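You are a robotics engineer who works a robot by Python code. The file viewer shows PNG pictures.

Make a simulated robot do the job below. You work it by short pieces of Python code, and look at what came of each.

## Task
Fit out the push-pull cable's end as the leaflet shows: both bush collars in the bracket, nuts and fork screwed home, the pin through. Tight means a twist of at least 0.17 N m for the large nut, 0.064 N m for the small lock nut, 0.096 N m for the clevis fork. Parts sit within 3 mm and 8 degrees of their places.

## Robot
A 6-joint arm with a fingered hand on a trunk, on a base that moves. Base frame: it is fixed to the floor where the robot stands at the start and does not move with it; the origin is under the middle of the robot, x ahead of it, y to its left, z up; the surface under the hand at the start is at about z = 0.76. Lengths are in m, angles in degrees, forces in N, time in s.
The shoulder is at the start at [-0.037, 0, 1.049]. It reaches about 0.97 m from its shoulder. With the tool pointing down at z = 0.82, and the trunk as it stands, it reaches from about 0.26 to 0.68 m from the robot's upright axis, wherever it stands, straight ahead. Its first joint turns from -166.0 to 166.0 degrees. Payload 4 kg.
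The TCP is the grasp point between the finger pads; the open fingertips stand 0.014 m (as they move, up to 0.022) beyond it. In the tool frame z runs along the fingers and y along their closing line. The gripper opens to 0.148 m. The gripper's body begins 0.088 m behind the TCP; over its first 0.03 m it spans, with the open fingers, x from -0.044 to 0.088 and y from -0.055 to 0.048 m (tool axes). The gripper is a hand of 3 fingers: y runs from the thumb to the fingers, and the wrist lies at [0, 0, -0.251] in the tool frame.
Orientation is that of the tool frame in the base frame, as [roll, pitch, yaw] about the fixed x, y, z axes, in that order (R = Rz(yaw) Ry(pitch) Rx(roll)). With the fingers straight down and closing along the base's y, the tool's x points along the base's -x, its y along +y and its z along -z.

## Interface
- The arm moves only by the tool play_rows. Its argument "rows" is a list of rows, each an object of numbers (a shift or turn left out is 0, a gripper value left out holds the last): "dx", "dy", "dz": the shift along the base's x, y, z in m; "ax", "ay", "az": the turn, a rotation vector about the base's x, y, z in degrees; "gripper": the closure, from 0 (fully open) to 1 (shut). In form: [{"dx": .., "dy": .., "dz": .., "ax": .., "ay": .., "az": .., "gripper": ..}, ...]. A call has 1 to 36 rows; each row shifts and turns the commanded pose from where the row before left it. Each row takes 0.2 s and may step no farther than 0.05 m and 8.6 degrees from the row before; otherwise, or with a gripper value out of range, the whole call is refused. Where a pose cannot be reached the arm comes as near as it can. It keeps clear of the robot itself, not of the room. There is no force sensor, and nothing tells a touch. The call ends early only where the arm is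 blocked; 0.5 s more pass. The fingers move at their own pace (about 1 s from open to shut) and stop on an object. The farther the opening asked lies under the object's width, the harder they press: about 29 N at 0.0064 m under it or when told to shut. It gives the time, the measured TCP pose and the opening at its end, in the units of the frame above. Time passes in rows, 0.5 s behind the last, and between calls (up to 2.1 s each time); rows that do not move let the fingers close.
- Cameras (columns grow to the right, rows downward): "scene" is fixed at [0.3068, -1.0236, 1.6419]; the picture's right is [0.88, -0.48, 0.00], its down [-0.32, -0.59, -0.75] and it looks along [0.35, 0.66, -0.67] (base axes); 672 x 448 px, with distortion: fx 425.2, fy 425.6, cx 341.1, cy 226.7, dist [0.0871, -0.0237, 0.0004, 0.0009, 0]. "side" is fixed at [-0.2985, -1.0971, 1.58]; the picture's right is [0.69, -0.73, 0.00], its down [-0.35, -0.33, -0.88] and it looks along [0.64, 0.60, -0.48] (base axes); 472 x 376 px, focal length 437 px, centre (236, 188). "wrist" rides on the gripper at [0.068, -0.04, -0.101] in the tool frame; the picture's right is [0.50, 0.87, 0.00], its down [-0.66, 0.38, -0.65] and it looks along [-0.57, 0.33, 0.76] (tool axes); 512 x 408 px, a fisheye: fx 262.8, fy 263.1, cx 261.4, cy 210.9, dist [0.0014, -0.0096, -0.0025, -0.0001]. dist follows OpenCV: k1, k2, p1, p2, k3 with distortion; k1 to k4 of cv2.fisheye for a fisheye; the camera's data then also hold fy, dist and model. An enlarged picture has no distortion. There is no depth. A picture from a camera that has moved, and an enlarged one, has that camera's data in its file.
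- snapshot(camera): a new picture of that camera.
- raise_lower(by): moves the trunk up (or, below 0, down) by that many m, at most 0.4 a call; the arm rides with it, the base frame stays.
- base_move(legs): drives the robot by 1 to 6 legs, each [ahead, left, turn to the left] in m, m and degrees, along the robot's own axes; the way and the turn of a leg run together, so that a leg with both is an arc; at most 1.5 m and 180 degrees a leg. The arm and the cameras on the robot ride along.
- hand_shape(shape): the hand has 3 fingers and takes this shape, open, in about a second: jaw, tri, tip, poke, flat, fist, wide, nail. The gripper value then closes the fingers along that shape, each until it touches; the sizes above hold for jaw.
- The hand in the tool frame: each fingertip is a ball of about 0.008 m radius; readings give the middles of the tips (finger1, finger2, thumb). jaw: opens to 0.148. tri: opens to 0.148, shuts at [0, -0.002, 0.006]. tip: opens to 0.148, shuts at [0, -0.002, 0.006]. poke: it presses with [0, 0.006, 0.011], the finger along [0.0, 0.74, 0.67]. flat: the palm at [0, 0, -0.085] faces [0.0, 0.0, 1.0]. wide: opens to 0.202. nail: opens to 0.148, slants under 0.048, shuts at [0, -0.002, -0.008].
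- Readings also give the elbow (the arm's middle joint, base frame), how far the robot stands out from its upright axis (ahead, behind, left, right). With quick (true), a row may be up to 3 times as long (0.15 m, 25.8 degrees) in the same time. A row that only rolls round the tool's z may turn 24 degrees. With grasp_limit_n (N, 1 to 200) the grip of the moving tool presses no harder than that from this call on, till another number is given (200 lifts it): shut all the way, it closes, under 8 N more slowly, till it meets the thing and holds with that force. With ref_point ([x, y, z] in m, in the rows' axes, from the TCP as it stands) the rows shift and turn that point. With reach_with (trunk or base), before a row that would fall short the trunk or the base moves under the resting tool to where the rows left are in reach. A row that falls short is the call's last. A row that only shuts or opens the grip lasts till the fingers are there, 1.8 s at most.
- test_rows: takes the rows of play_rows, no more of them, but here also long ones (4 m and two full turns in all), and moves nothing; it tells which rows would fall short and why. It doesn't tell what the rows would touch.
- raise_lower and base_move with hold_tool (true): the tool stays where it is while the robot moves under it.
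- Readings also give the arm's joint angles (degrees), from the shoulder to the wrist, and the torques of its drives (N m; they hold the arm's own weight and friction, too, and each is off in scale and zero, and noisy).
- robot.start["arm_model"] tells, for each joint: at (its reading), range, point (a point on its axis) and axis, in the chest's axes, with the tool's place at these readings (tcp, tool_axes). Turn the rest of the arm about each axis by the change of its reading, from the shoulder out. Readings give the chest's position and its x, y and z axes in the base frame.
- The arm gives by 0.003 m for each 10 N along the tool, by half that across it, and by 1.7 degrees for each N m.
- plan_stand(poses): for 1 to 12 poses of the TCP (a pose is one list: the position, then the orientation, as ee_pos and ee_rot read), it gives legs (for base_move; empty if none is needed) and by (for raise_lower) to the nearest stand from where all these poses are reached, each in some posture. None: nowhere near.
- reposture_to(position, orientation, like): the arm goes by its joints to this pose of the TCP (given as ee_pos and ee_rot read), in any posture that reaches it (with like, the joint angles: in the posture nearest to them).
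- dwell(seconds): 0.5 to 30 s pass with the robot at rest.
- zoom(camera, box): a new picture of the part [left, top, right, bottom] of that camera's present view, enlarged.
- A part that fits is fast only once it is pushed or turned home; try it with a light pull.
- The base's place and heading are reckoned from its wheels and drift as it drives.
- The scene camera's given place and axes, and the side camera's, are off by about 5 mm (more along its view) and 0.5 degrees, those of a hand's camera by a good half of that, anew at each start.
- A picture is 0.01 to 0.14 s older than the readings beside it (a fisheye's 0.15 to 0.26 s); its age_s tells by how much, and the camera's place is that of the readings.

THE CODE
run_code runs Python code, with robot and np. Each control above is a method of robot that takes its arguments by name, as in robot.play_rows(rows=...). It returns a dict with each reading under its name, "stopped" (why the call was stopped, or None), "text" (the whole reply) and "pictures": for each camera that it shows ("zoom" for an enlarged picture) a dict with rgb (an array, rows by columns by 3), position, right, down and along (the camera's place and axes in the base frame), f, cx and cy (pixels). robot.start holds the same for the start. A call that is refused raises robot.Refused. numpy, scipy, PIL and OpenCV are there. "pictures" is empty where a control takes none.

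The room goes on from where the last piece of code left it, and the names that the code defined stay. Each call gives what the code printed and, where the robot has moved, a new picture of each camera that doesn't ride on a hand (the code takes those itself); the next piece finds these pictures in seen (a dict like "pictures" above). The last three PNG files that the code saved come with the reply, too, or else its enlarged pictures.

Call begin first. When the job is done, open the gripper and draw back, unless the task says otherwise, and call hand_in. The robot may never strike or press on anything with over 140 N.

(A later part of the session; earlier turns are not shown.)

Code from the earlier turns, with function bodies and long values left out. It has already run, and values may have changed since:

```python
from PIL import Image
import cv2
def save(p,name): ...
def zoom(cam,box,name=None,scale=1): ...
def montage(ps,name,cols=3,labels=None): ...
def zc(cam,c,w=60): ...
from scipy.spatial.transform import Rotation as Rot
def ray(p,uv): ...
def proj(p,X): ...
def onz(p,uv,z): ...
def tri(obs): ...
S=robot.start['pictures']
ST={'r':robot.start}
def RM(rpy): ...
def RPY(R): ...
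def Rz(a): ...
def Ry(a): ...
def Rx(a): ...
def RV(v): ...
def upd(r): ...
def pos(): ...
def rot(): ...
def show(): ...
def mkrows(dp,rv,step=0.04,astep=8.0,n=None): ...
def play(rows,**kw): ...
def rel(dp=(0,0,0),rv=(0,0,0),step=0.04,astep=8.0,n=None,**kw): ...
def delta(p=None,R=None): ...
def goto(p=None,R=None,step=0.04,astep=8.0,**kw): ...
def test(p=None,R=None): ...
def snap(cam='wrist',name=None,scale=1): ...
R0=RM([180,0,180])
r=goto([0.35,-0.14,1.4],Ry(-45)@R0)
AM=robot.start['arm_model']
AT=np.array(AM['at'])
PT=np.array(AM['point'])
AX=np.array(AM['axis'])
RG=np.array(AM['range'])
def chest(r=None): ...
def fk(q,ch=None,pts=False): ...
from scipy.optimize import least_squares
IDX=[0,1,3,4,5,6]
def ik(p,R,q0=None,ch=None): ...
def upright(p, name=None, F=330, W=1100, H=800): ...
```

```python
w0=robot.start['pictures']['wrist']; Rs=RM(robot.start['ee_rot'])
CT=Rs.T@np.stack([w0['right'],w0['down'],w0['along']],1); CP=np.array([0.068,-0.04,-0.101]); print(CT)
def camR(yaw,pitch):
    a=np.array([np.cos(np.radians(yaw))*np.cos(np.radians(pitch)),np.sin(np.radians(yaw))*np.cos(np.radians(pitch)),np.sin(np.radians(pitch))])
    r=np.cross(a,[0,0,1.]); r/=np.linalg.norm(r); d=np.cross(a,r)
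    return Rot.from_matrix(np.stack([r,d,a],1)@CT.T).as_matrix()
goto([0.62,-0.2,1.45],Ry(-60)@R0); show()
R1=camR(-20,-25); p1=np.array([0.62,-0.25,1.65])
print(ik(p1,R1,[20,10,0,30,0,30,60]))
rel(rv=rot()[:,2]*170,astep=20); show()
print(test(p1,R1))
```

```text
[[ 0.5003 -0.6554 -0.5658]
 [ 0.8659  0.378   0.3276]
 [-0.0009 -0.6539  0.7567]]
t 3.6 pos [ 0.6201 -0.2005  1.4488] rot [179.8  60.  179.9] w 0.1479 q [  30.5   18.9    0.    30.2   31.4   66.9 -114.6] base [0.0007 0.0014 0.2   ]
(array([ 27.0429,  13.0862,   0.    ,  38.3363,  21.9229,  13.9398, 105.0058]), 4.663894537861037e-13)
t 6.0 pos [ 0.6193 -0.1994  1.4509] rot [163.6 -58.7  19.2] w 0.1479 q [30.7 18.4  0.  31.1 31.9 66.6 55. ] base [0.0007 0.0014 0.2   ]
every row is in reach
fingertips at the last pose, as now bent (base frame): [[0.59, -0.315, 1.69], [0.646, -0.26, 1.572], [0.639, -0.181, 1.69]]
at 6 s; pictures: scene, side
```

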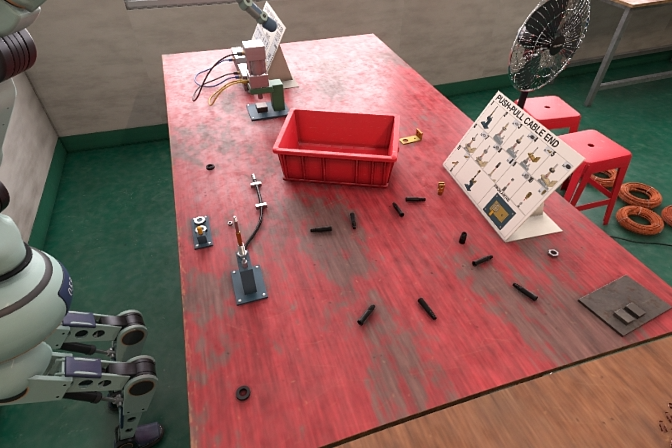

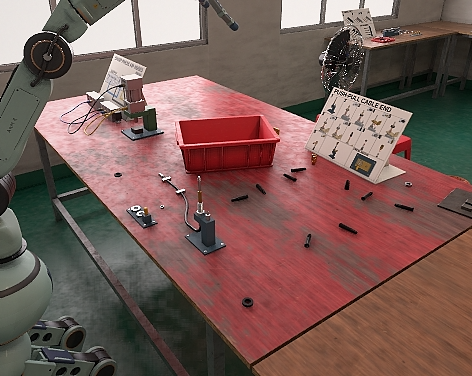

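```python
R1=camR(-20,-32)
goto(p1,R1); show()
SV=[snap('wrist','a.png',2)]
R2=camR(-75,-32); p2=np.array([0.35,-0.52,1.68])
print(ik(p2,R2)); t=test(p2,R2); print(t)
if t.startswith('every'):
    goto(p2,R2); show(); SV.append(snap('wrist','b.png',2))
```

```text
t 8.1 pos [ 0.6184 -0.2508  1.6487] rot [ -73.3  -58.9 -124.4] w 0.1479 q [ 27.9  23.4   0.   12.7  11.6  36.2 116.5] base [0.0006 0.0014 0.2   ]
(array([ 53.1632,  23.2517,   0.    ,  12.0685, -32.4489,  45.931 , 148.5998]), 4.89131979828946)
would fall short: row 4 (row 4: the arm is stretched; short by 0.025 m and 4.0 degrees; the last pose is in reach with the trunk moved by 0.1 m; with reach_with the robot looks for a place from which the rows are in reach)
fingertips at the last pose, as now bent (base frame): [[0.283, -0.537, 1.722], [0.356, -0.537, 1.6], [0.42, -0.5, 1.722]]
at 8 s; pictures: scene, side, a.png
```

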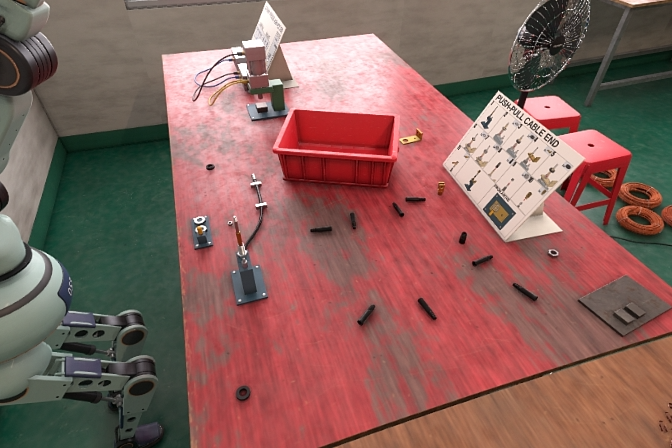

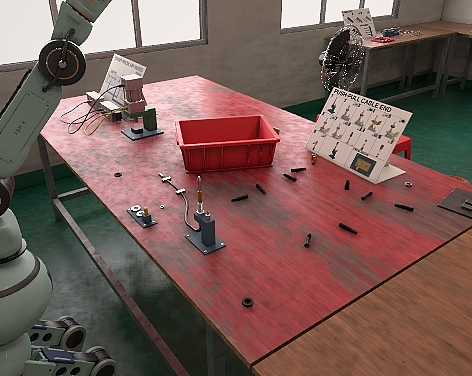

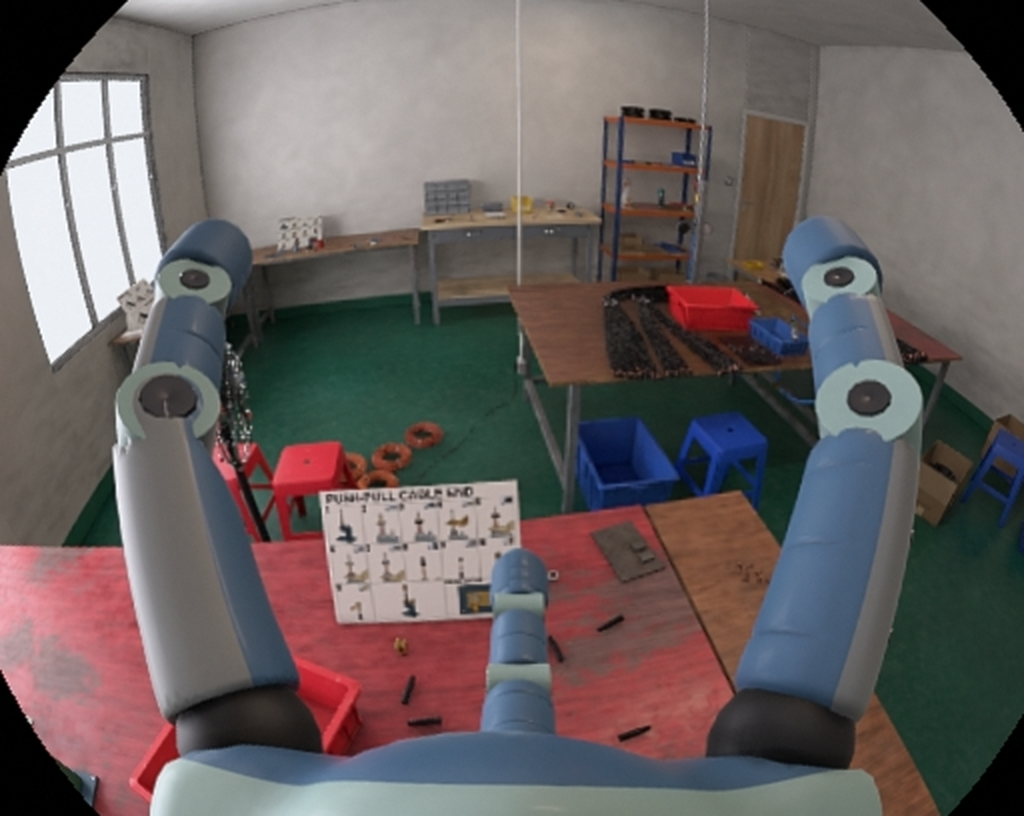

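```python
def swing(a):
    # turn the hand about the first joint's place
    c=np.array([-0.04,0,0]); p=pos(); R=rot()
    n=int(np.ceil(abs(a)/3.5)); rows=[]; pp=p
    for i in range(1,n+1):
        pn=c+Rz(a*i/n)@(p-c); d=pn-pp; pp=pn
        rows.append(dict(dx=d[0],dy=d[1],dz=d[2],az=a/n))
    return play(rows)
goto([0.56,-0.22,1.6]); 
swing(-35); show(); SV.append(snap('wrist','a.png',2))
swing(-40); show(); SV.append(snap('wrist','b.png',2))
```

```text
t 12.0 pos [ 0.3269 -0.5229  1.6013] rot [ -72.7  -59.1 -159.6] w 0.1479 q [68.7  0.6  0.  66.2 55.4 14.4 77. ] base [0.0007 0.0014 0.2   ]
t 15.0 pos [-0.0982 -0.6378  1.6005] rot [-73.  -59.2 160.5] w 0.1479 q [108.5   8.2   0.   65.5  55.5  14.8  77.1] base [0.0007 0.0014 0.2   ]
at 15 s; pictures: scene, side, a.png, b.png
```

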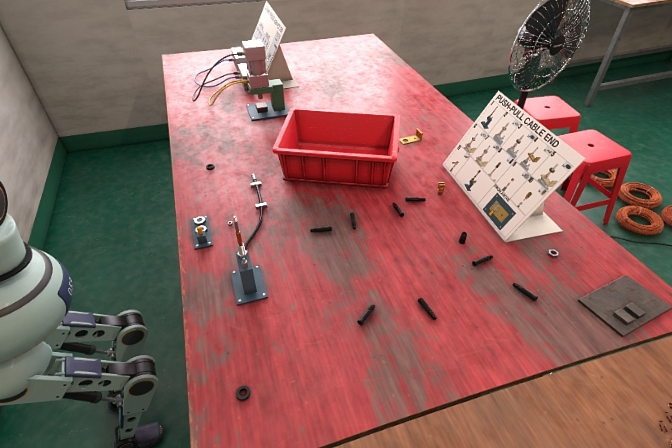

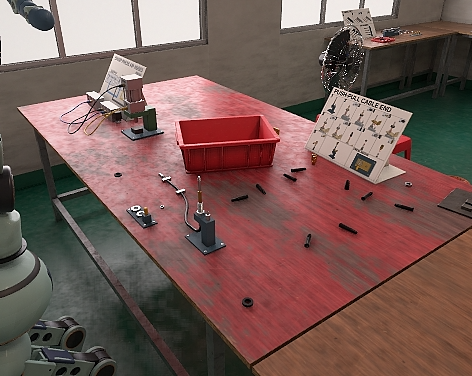

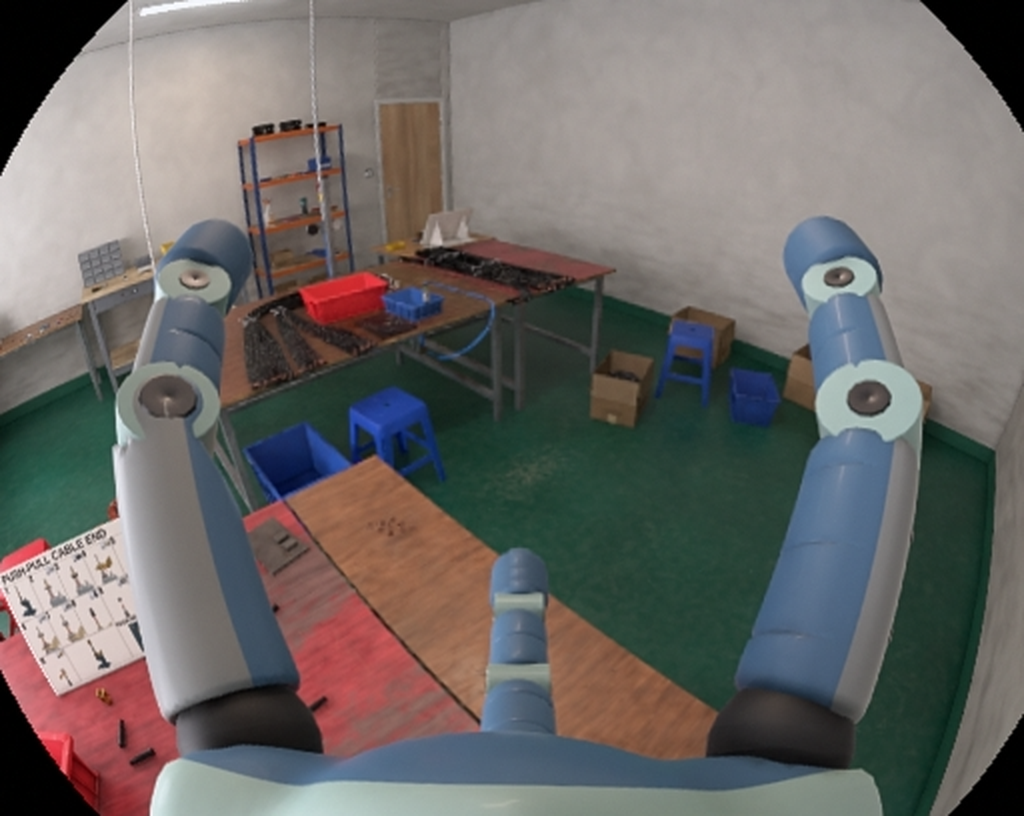

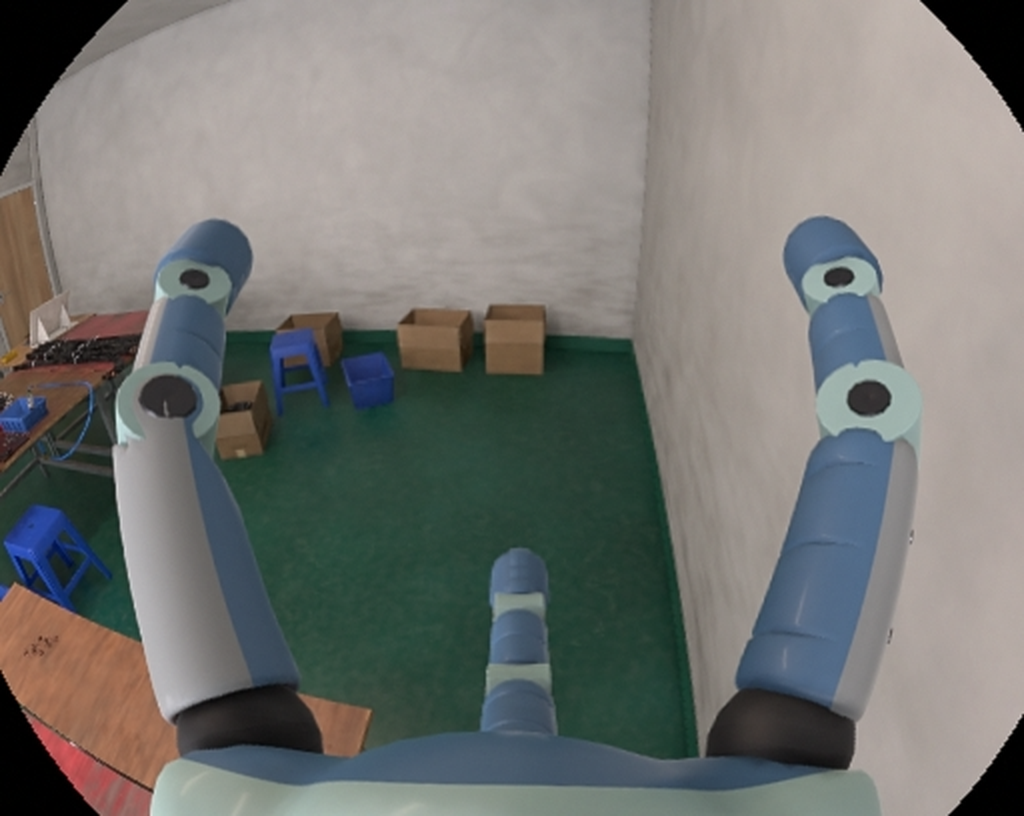

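```python
def ortho(p,z,xr,yr,res):
    xs=np.arange(xr[0],xr[1],res); ys=np.arange(yr[1],yr[0],-res)
    X,Y=np.meshgrid(xs,ys); P=np.stack([X,Y,np.full_like(X,z)],-1).reshape(-1,3)
    uv=proj(p,P).reshape(len(ys),len(xs),2).astype(np.float32)
    c=(P-np.array(p['position'])); ca=(c@np.array(p['along']))/np.linalg.norm(c,axis=1)
    uv[(ca<0.3).reshape(len(ys),len(xs))]=-100
    return cv2.remap(np.asarray(p['rgb']).astype(np.uint8),uv[...,0],uv[...,1],cv2.INTER_CUBIC)
def grid(im,xr,yr,res,st=0.5,col=(255,255,0)):
    im=im.copy()
    for x in np.arange(np.ceil(xr[0]/st)*st,xr[1],st):
        u=int(round((x-xr[0])/res)); cv2.line(im,(u,0),(u,im.shape[0]),col,1); cv2.putText(im,'%g'%round(x,4),(u+2,12),0,0.4,(255,255,255),1)
    for y in np.arange(np.ceil(yr[0]/st)*st,yr[1],st):
        v=int(round((yr[1]-y)/res)); cv2.line(im,(0,v),(im.shape[1],v),col,1); cv2.putText(im,'%g'%round(y,4),(2,v-2),0,0.4,(255,255,255),1)
    return im
xr=(-1.2,3.8); yr=(-3.2,1.8); res=0.007
montage([grid(ortho(p,0,xr,yr,res),xr,yr,res) for p in SV+[S['scene']]],'a.png',2)
montage([grid(ortho(p,0.77,xr,yr,res),xr,yr,res) for p in SV+[S['scene']]],'b.png',2)
print('cord',tri([(SV[0],(521/2,250/2)),(SV[1],(146/2,222/2))]))
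print('cord2',tri([(SV[0],(700/2,170/2)),(SV[1],(318/2,150/2))]))
```

```text
cord (array([ 1.4374, -0.6404,  1.5207]), [106.47, 106.47])
cord2 (array([ 2.9423, -2.1691,  1.5644]), [53.34, 53.34])
at 15 s; pictures: a.png, b.png
```

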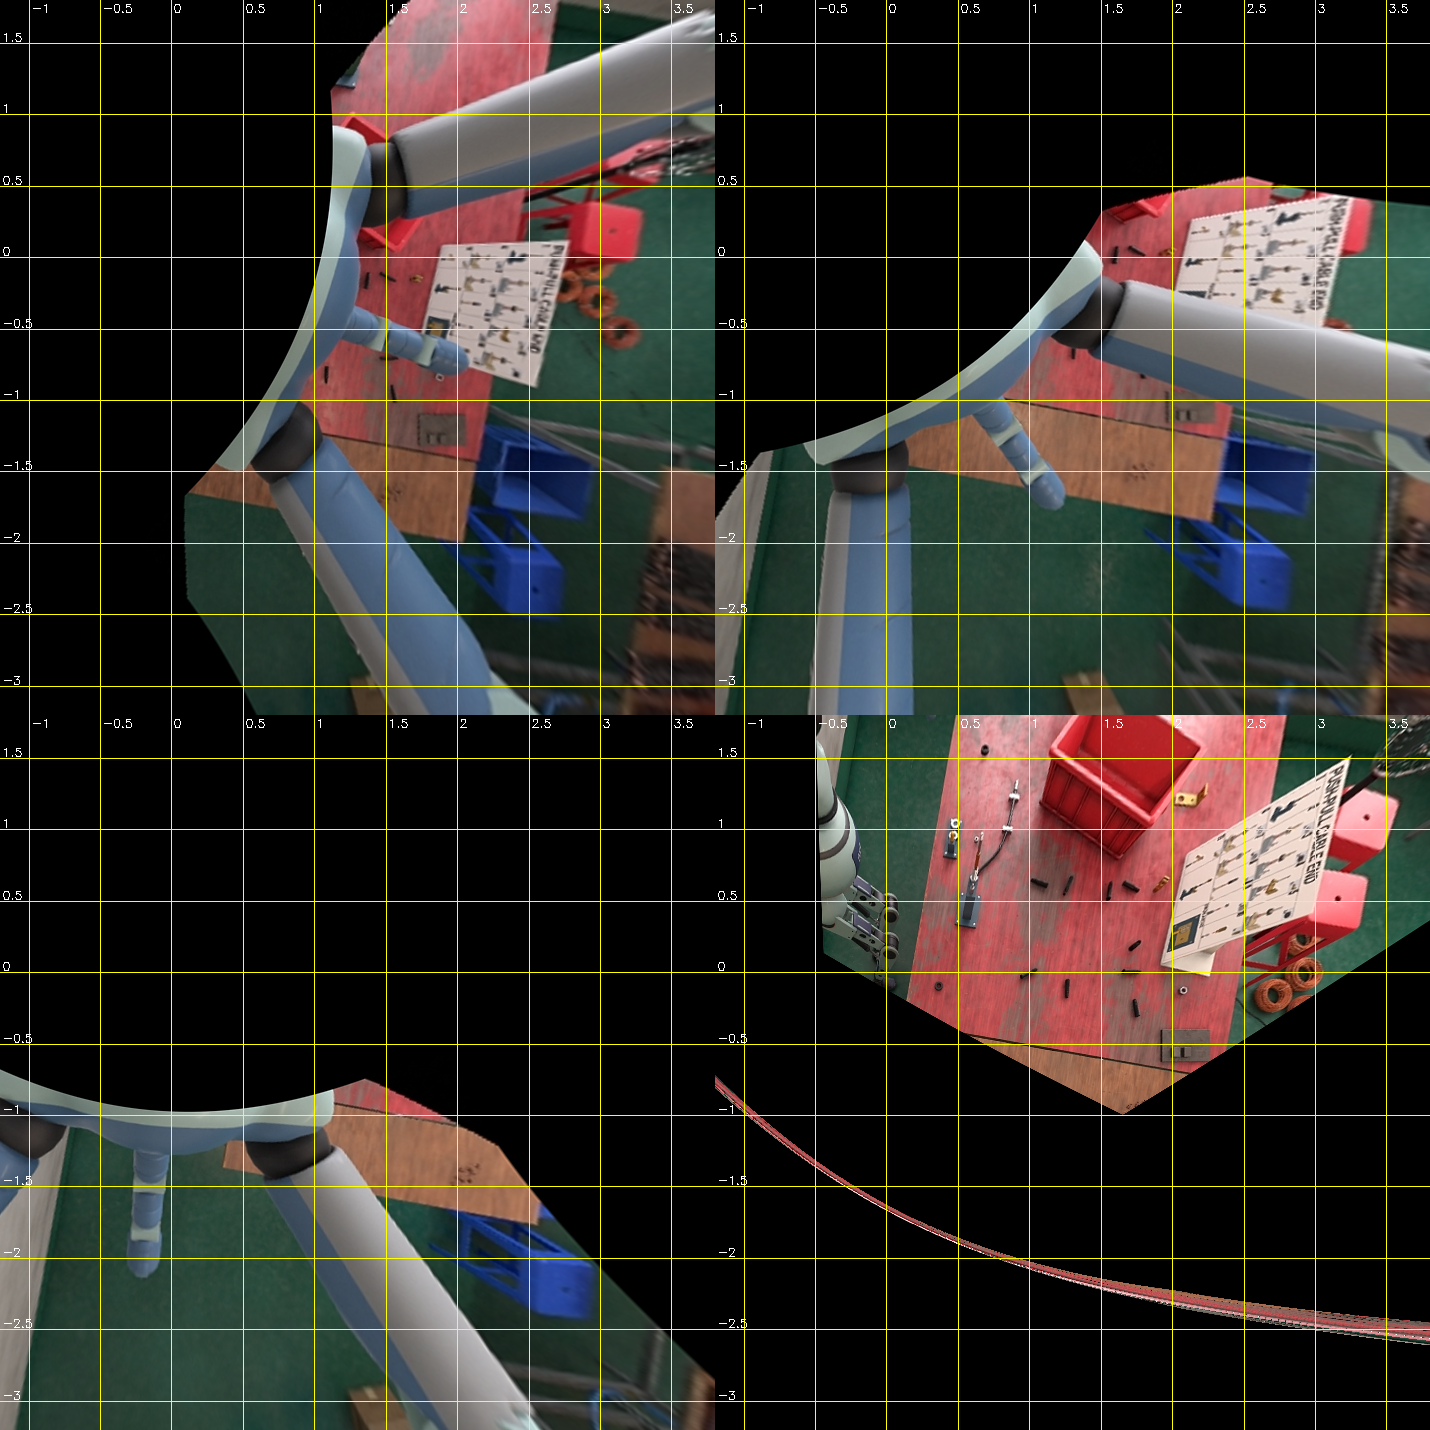

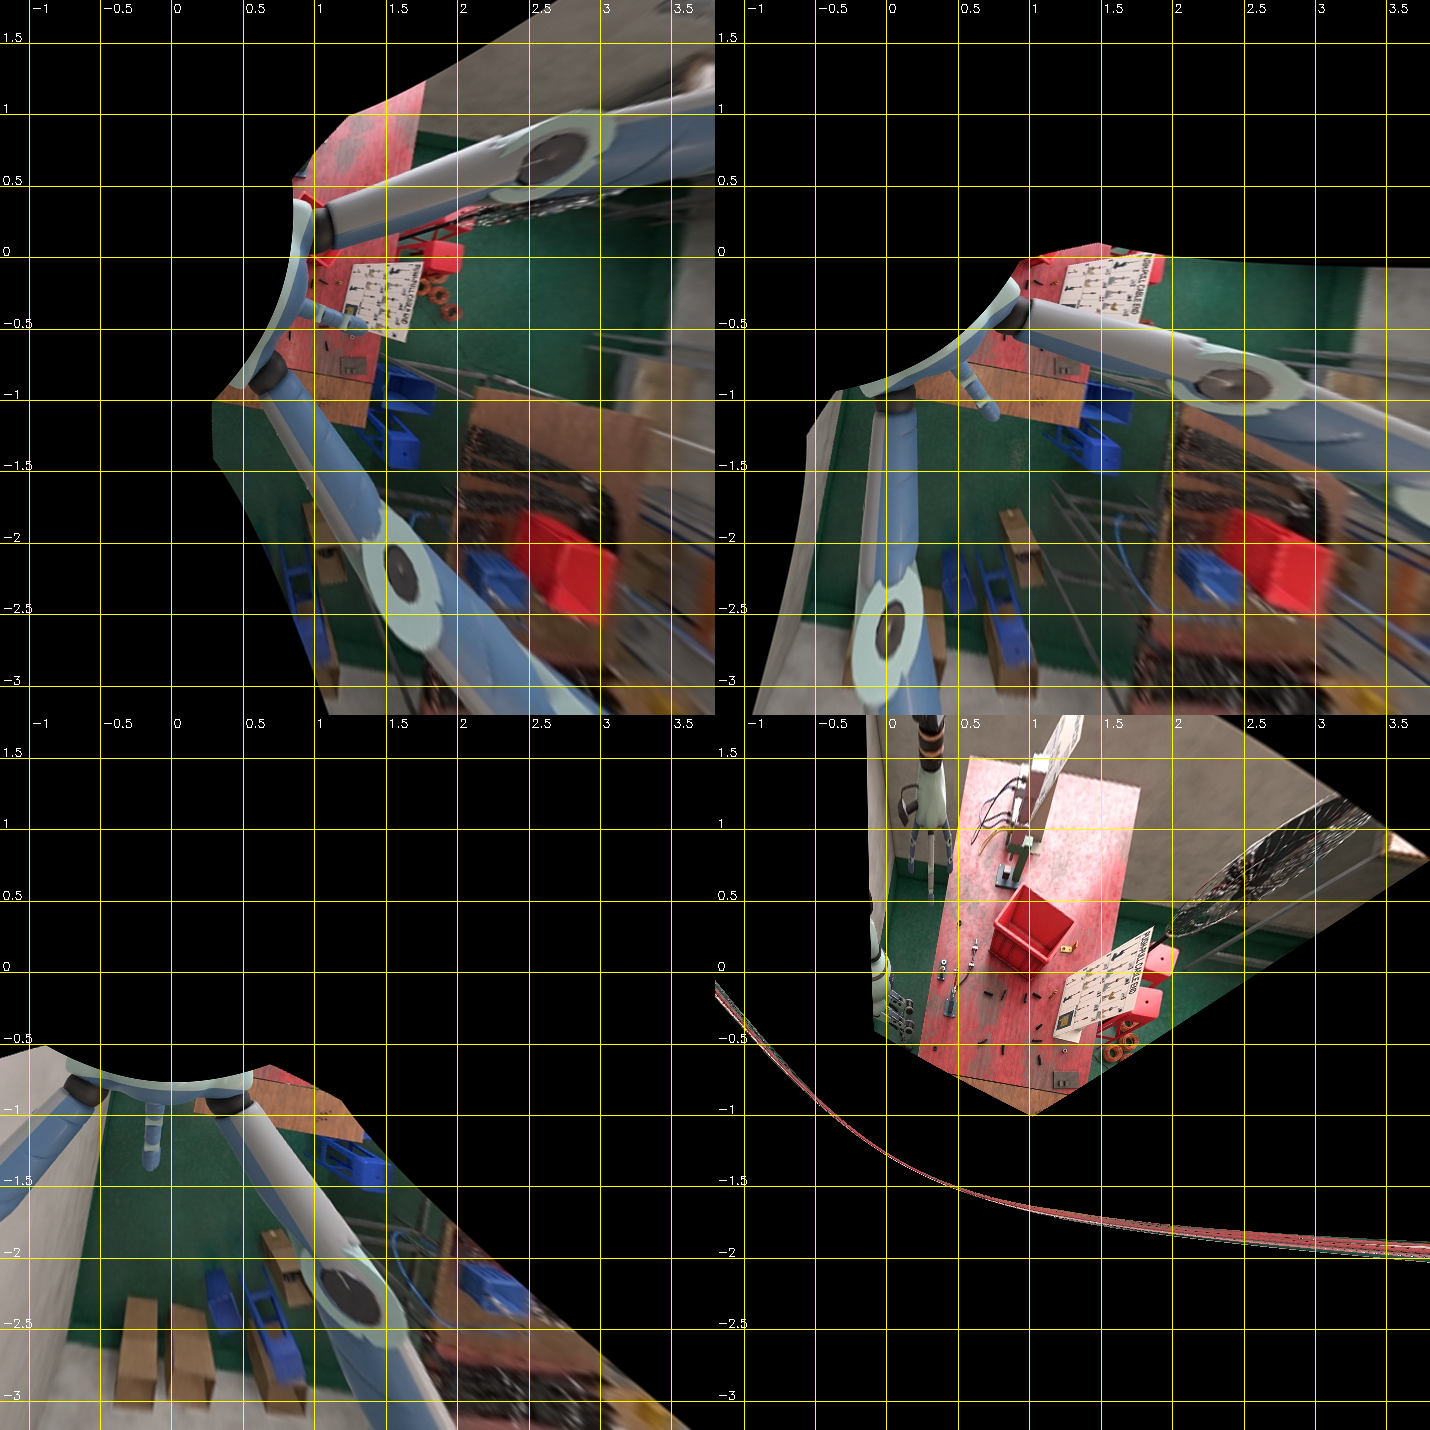

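```python
print(ST['r']['text'])
def vline(obs):
    A=np.zeros((2,2)); b=np.zeros(2)
    for p,uv in obs:
        o,d=ray(p,uv); d=d[:2]/np.linalg.norm(d[:2]); P=np.eye(2)-np.outer(d,d); A+=P; b+=P@o[:2]
    return np.linalg.solve(A,b)
c1=vline([(SV[0],(519/2,100/2)),(SV[1],(133/2,100/2))]); print('cord',c1)
o,d=ray(SV[0],(521/2,370/2)); print(o+d*np.linalg.norm(c1-o[:2])/np.linalg.norm(d[:2]))
print('cord2',vline([(SV[0],(705/2,50/2)),(SV[1],(312/2,50/2))]))
print('stool1 hole',tri([(S['scene'],(584,145)),(SV[0],(308/2,461/2))]))
print('stool foot',onz(S['scene'],(606,224),0))
for n,p,uv in [('bstool',SV[1],(443,480)),('bstool',SV[2],(110,577)),('tleg',SV[0],(567,515)),('bin',SV[0],(600,510)),('wall',SV[2],(632,345)),('wall',SV[2],(686,750))]:
    print(n,onz(p,(uv[0]/2,uv[1]/2),0))
print('binrim',tri([(SV[0],(577/2,422/2)),(SV[1],(245/2,446/2))]),tri([(SV[0],(640/2,418/2)),(SV[1],(304/2,423/2))]),tri([(SV[0],(678/2,476/2)),(SV[1],(350/2,463/2))]))
```

```text
time: 15.0
ee_pos: [-0.0982, -0.6378, 1.6005]
ee_rot: [-73.0, -59.2, 160.5]
grip_width: 0.1479
shape: jaw
fingertips: [[0.0714, 0.0415, 0.006], [-0.0708, 0.0404, 0.0062], [0.0001, -0.0818, 0.0063]]
joint angles: [108.5, 8.2, 0.0, 65.5, 55.5, 14.8, 77.1]
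joint torques: [2.5, -13.59, 0.4, -5.31, 0.29, -1.13, 0.02]
elbow: [0.0006, -0.0866, 1.4085]
joints allow a turn about the tool's z of: [90.0, -250.0]
trunk travel left (down, up): [-0.2, 0.117]
robot x, y, heading: [0.0007, 0.0014, 0.2]
stands out: [0.26, 0.309, 0.356, 0.665]
chest position: [-0.0668, 0.0002, 1.0547]
chest axes: [[0.9839, 0.0, -0.1787], [0.0, 1.0, 0.0], [0.1787, 0.0, 0.9839]]
cord [ 3.6666 -1.3216]
[ 3.6622 -1.3343  0.0338]
cord2 [ 3.4206 -2.5042]
stool1 hole (array([2.2707, 0.0574, 0.5165]), [19.21, 19.21])
stool foot [ 2.5112 -0.1015  0.    ]
bstool [ 1.7996 -1.9086 -0.    ]
bstool [ 1.8025 -1.9038  0.    ]
tleg [ 2.2002 -1.0485  0.    ]
bin [ 2.1759 -1.2146 -0.    ]
wall [-1.2794 -4.2195  0.    ]
wall [-0.6787 -1.1115  0.    ]
binrim (array([ 2.5148, -1.2235,  0.3006]), [3.55, 3.55]) (array([ 2.4623, -1.5656,  0.2823]), [5.06, 5.06]) (array([ 2.015 , -1.5194,  0.2437]), [0.15, 0.15])
at 15 s; pictures: none, as the robot has not moved
```

```python
swing(75); show()
Rd=Rz(180)@R0
print(ik(np.array([0.5,-0.1,1.2]),Rd))
t=test([0.5,-0.1,1.2],Rd); print(t)
if t.startswith('every'):
    goto([0.5,-0.1,1.2],Rd); show(); snap('wrist','a.png',2)
```

```text
t 19.8 pos [ 0.5629 -0.2211  1.6013] rot [ -72.4  -58.8 -125.1] w 0.1479 q [26.9 -3.8  0.  66.4 33.3 10.4 92.8] base [0.0007 0.0014 0.2   ]
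(array([12.3652, 18.1188,  0.    , 53.1728,  2.2176, 98.6366, 78.1694]), 1.8213255701648403e-13)
every row is in reach
fingertips at the last pose, as now bent (base frame): [[0.571, -0.142, 1.193], [0.429, -0.142, 1.194], [0.5, -0.019, 1.193]]
t 23.0 pos [ 0.5    -0.0998  1.1993] rot [179.9   0.5   0.3] w 0.1479 q [12.  18.7  0.  52.2  1.9 99.5 78.2] base [0.0007 0.0014 0.2   ]
at 23 s; pictures: scene, side, a.png
```

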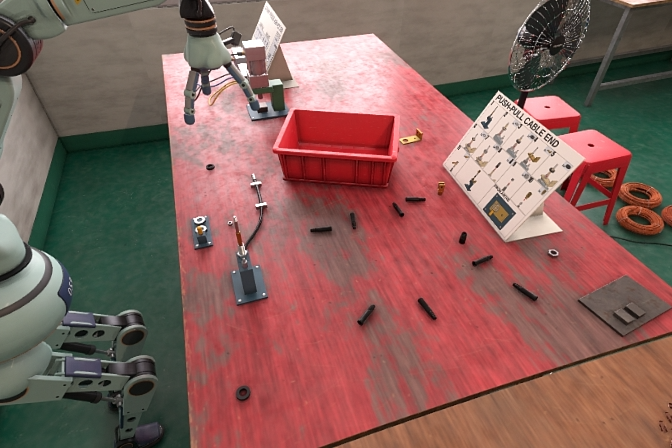

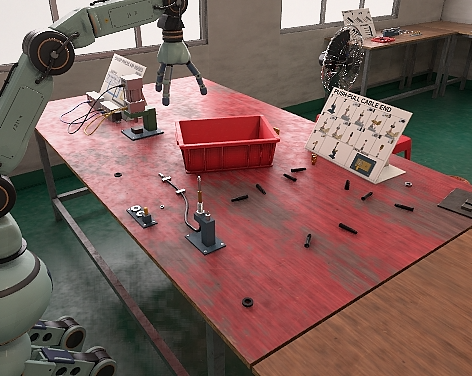

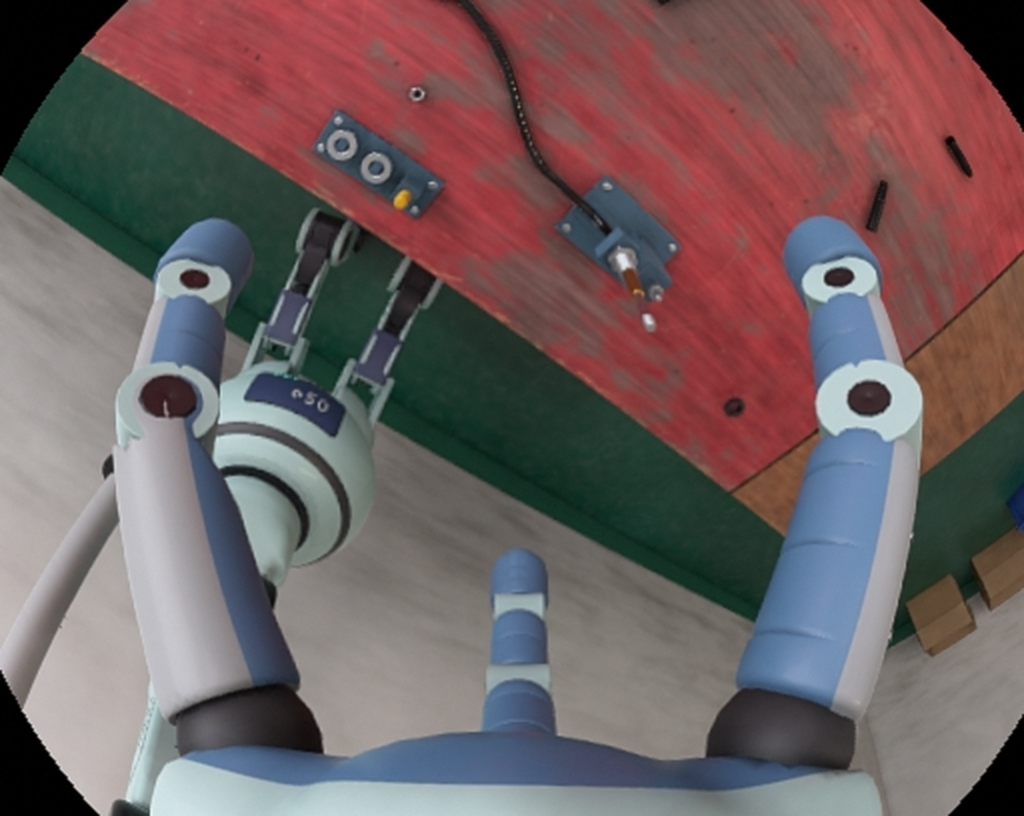

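```python
def grip(g,n=1,**kw):
    return play([dict(gripper=g)]+[dict()]*(n-1),**kw)
ims=[]
for sh in ['tri','tip','nail','jaw']:
    upd(robot.hand_shape(shape=sh))
    for g in [0.5,0.7,0.8,0.9,1.0]:
        r=grip(g); print(sh,g,r['grip_width'],r['fingertips'])
        if g==0.8:
            ims.append(snap('wrist'))
            c=proj(S['side'],pos()+[0,0,0.04]); ims.append(zc('side',c,80))
montage(ims,'a.png',4)
```

```text
tri 0.5 0.073 [[0.0376, 0.0219, 0.0066], [-0.0377, 0.0231, 0.0058], [0.0002, -0.0459, 0.0058]]
tri 0.7 0.0462 [[0.0257, 0.0151, 0.005], [-0.0261, 0.0161, 0.0053], [-0.0002, -0.0307, 0.0053]]
tri 0.8 0.0279 [[0.0101, 0.0055, 0.0012], [-0.0101, 0.0059, 0.0009], [-0.0002, -0.0155, 0.0014]]
tri 0.9 0.0135 [[0.0131, 0.0082, 0.0059], [-0.0118, 0.0079, 0.0061], [0.0006, -0.0148, 0.0059]]
tri 1.0 0.0001 [[0.0067, 0.0029, 0.0062], [-0.0051, 0.0034, 0.0063], [-0.0006, -0.0056, 0.0069]]
tip 0.5 0.072 [[0.0376, 0.021, 0.0066], [-0.037, 0.0216, 0.0061], [-0.0007, -0.0438, 0.0056]]
tip 0.7 0.0436 [[0.0248, 0.0153, 0.0058], [-0.0263, 0.0156, 0.0063], [0.0006, -0.0297, 0.006]]
tip 0.8 0.028 [[0.0193, 0.0107, 0.0063], [-0.0185, 0.0105, 0.0063], [0.0001, -0.0228, 0.0057]]
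tip 0.9 0.0138 [[0.0119, 0.0062, 0.0057], [-0.0122, 0.0062, 0.0068], [-0.0001, -0.0141, 0.0067]]
tip 1.0 0.0 [[0.0057, 0.0027, 0.0057], [-0.0048, 0.0034, 0.0062], [0.0002, -0.0061, 0.0059]]
nail 0.5 0.0713 [[0.037, 0.0211, 0.0061], [-0.0366, 0.0213, 0.0058], [-0.0004, -0.0442, 0.0063]]
nail 0.7 0.0468 [[0.0253, 0.0154, -0.0076], [-0.0259, 0.0151, -0.0076], [0.0001, -0.032, -0.007]]
nail 0.8 0.027 [[0.0162, 0.0084, -0.01], [-0.0146, 0.0091, -0.0116], [0.0003, -0.0213, -0.0099]]
nail 0.9 0.0145 [[0.0111, 0.0079, -0.0084], [-0.0117, 0.0071, -0.0092], [-0.0002, -0.0153, -0.0085]]
nail 1.0 0.0 [[0.0042, 0.0029, -0.0094], [-0.0053, 0.0032, -0.0072], [0.0001, -0.0061, -0.0098]]
jaw 0.5 0.0726 [[0.038, 0.022, 0.006], [-0.0381, 0.0221, 0.0064], [-0.0002, -0.0433, 0.0053]]
jaw 0.7 0.0445 [[0.0258, 0.0144, 0.0056], [-0.0256, 0.0148, 0.0059], [-0.0001, -0.0306, 0.0056]]
jaw 0.8 0.029 [[0.0167, 0.0099, 0.0052], [-0.0173, 0.01, 0.0055], [-0.0006, -0.0216, 0.0052]]
jaw 0.9 0.016 [[0.011, 0.007, 0.0058], [-0.0122, 0.0067, 0.004], [0.0, -0.015, 0.0052]]
jaw 1.0 0.0002 [[0.0055, 0.0022, 0.0058], [-0.0048, 0.0025, 0.0061], [0.0, -0.0057, 0.0061]]
at 54 s; pictures: scene, side
```

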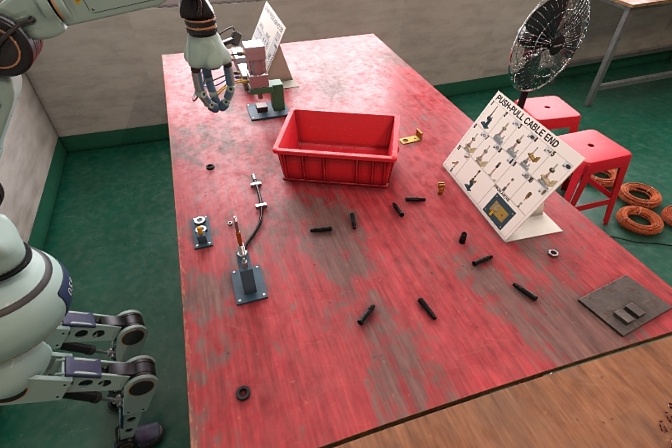

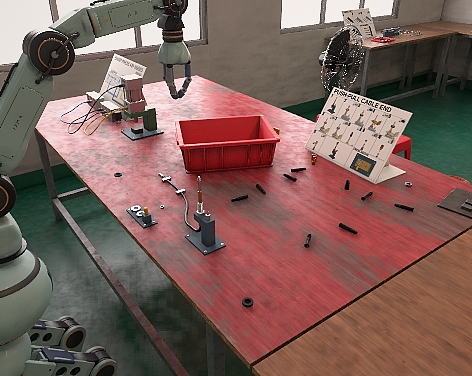

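View /workdir/runs/start0/a.png

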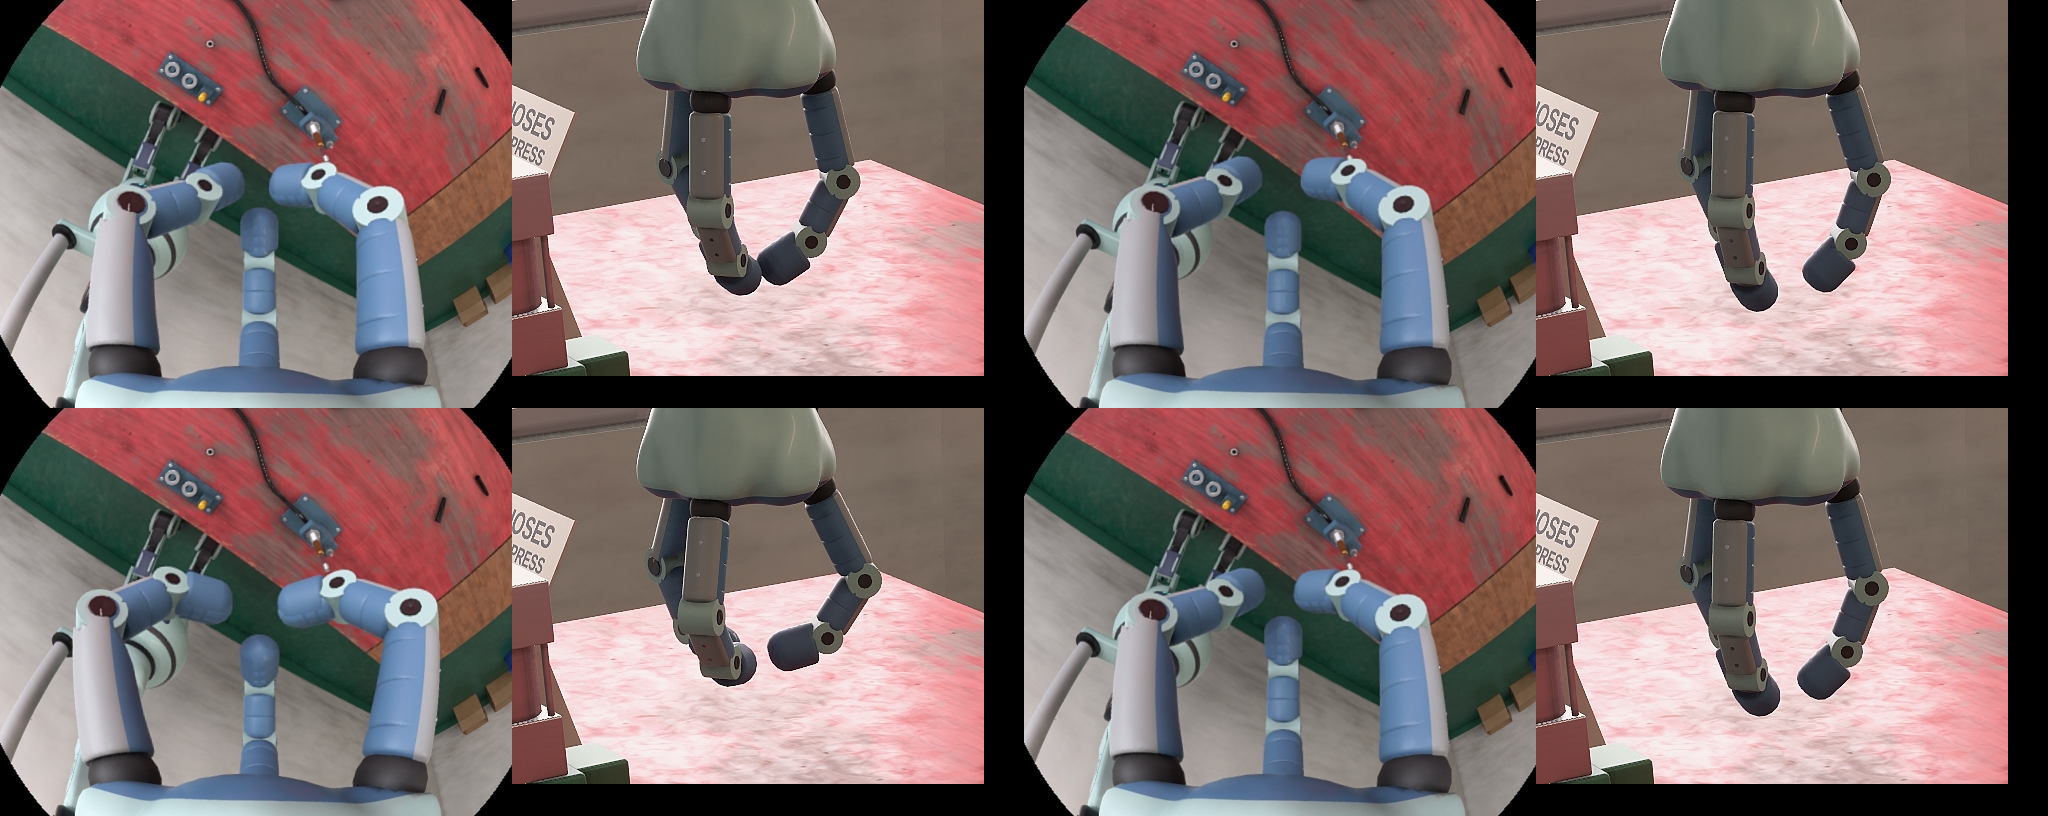

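```python
upd(robot.hand_shape(shape='tip'))
def RD(psi): return Rz(psi)@RM([180,0,0])
def yaw():
    R=rot(); a=np.degrees(np.arctan2(R[1,0],R[0,0]))
    q=ST['r']['joint angles']; h=ST['r']['robot x, y, heading'][2]
    e=90-q[0]-q[6]+h
    return a+360*np.round((e-a)/360)
def turn(a,astep=22):
    # roll about tool z so that base yaw changes by a
    n=int(np.ceil(abs(a)/astep-1e-9)); z=rot()[:,2]*(-a)/max(n,1)
    return play([dict(ax=z[0],ay=z[1],az=z[2])]*n) if n else None
def go(p=None,psi=None,**kw):
    if psi is not None and abs(psi-yaw())>20: turn(psi-yaw())
    return goto(p,RD(yaw() if psi is None else psi),**kw)
def zat(X,w=86,cam='wrist',p=None):
    if cam=='wrist':
        R=rot(); C=R@CT
        p=dict(position=pos()+R@CP,right=C[:,0],down=C[:,1],along=C[:,2],f=262.8,fy=263.1,cx=261.4,cy=210.9,dist=w0['dist'],model='fisheye')
        W,H=512,408
    else:
        p=S[cam]; H,W=p['rgb'].shape[:2]
    c=proj(p,X); h=w*H/W
    c=np.clip(c,[w/2,h/2],[W-w/2,H-h/2])
    z=zoom(cam,[float(c[0]-w/2),float(c[1]-h/2),float(c[0]+w/2),float(c[1]+h/2)])
    z['ee']=(pos(),rot()); z['cam']=cam
    return z
ROD=np.array([0.45,-0.237,0.988])
CAL=[]
for psi in [0,90,180]:
    go([0.45,-0.237,1.02],psi); show()
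    CAL.append([zat(ROD,86),zat(ROD-[0,0.02,0.11],130)])
montage([c[0] for c in CAL]+[c[1] for c in CAL],'a.png',3)
print({a:b for a,b in CAL[0][0].items() if a!='rgb'})
```

```text
t 56.8 pos [ 0.4516 -0.2388  1.0169] rot [-180.     0.1    0.3] w 0.1468 q [28.4 18.7  0.  84.2  5.2 68.2 59.9] base [0.0007 0.0014 0.2   ]
t 58.7 pos [ 0.448  -0.2374  1.0197] rot [-179.7    0.2   89.8] w 0.1468 q [ 28.3  18.5   0.   84.1   4.9  68.7 -29.6] base [0.0007 0.0014 0.2   ]
t 60.5 pos [ 0.4514 -0.2369  1.0201] rot [ 179.9   -0.1 -179.8] w 0.1468 q [  28.3   18.6    0.    83.8    5.3   68.7 -120. ] base [0.0007 0.0014 0.2   ]
{'position': array([ 0.519 , -0.1981,  1.1199]), 'right': array([ 0.5029, -0.8644, -0.0012]), 'down': array([-0.653 , -0.3809,  0.6546]), 'along': array([-0.5663, -0.3284, -0.756 ]), 'f': 1505.0, 'cx': 275.0, 'cy': 512.2, 'age_s': 0.187, 'ee': (array([ 0.4516, -0.2388,  1.0169]), array([[ 1.    ,  0.0052, -0.0017],
       [ 0.0052, -1.    , -0.    ],
       [-0.0017, -0.    , -1.    ]])), 'cam': 'wrist'}
at 61 s; pictures: scene, side, a.png
```

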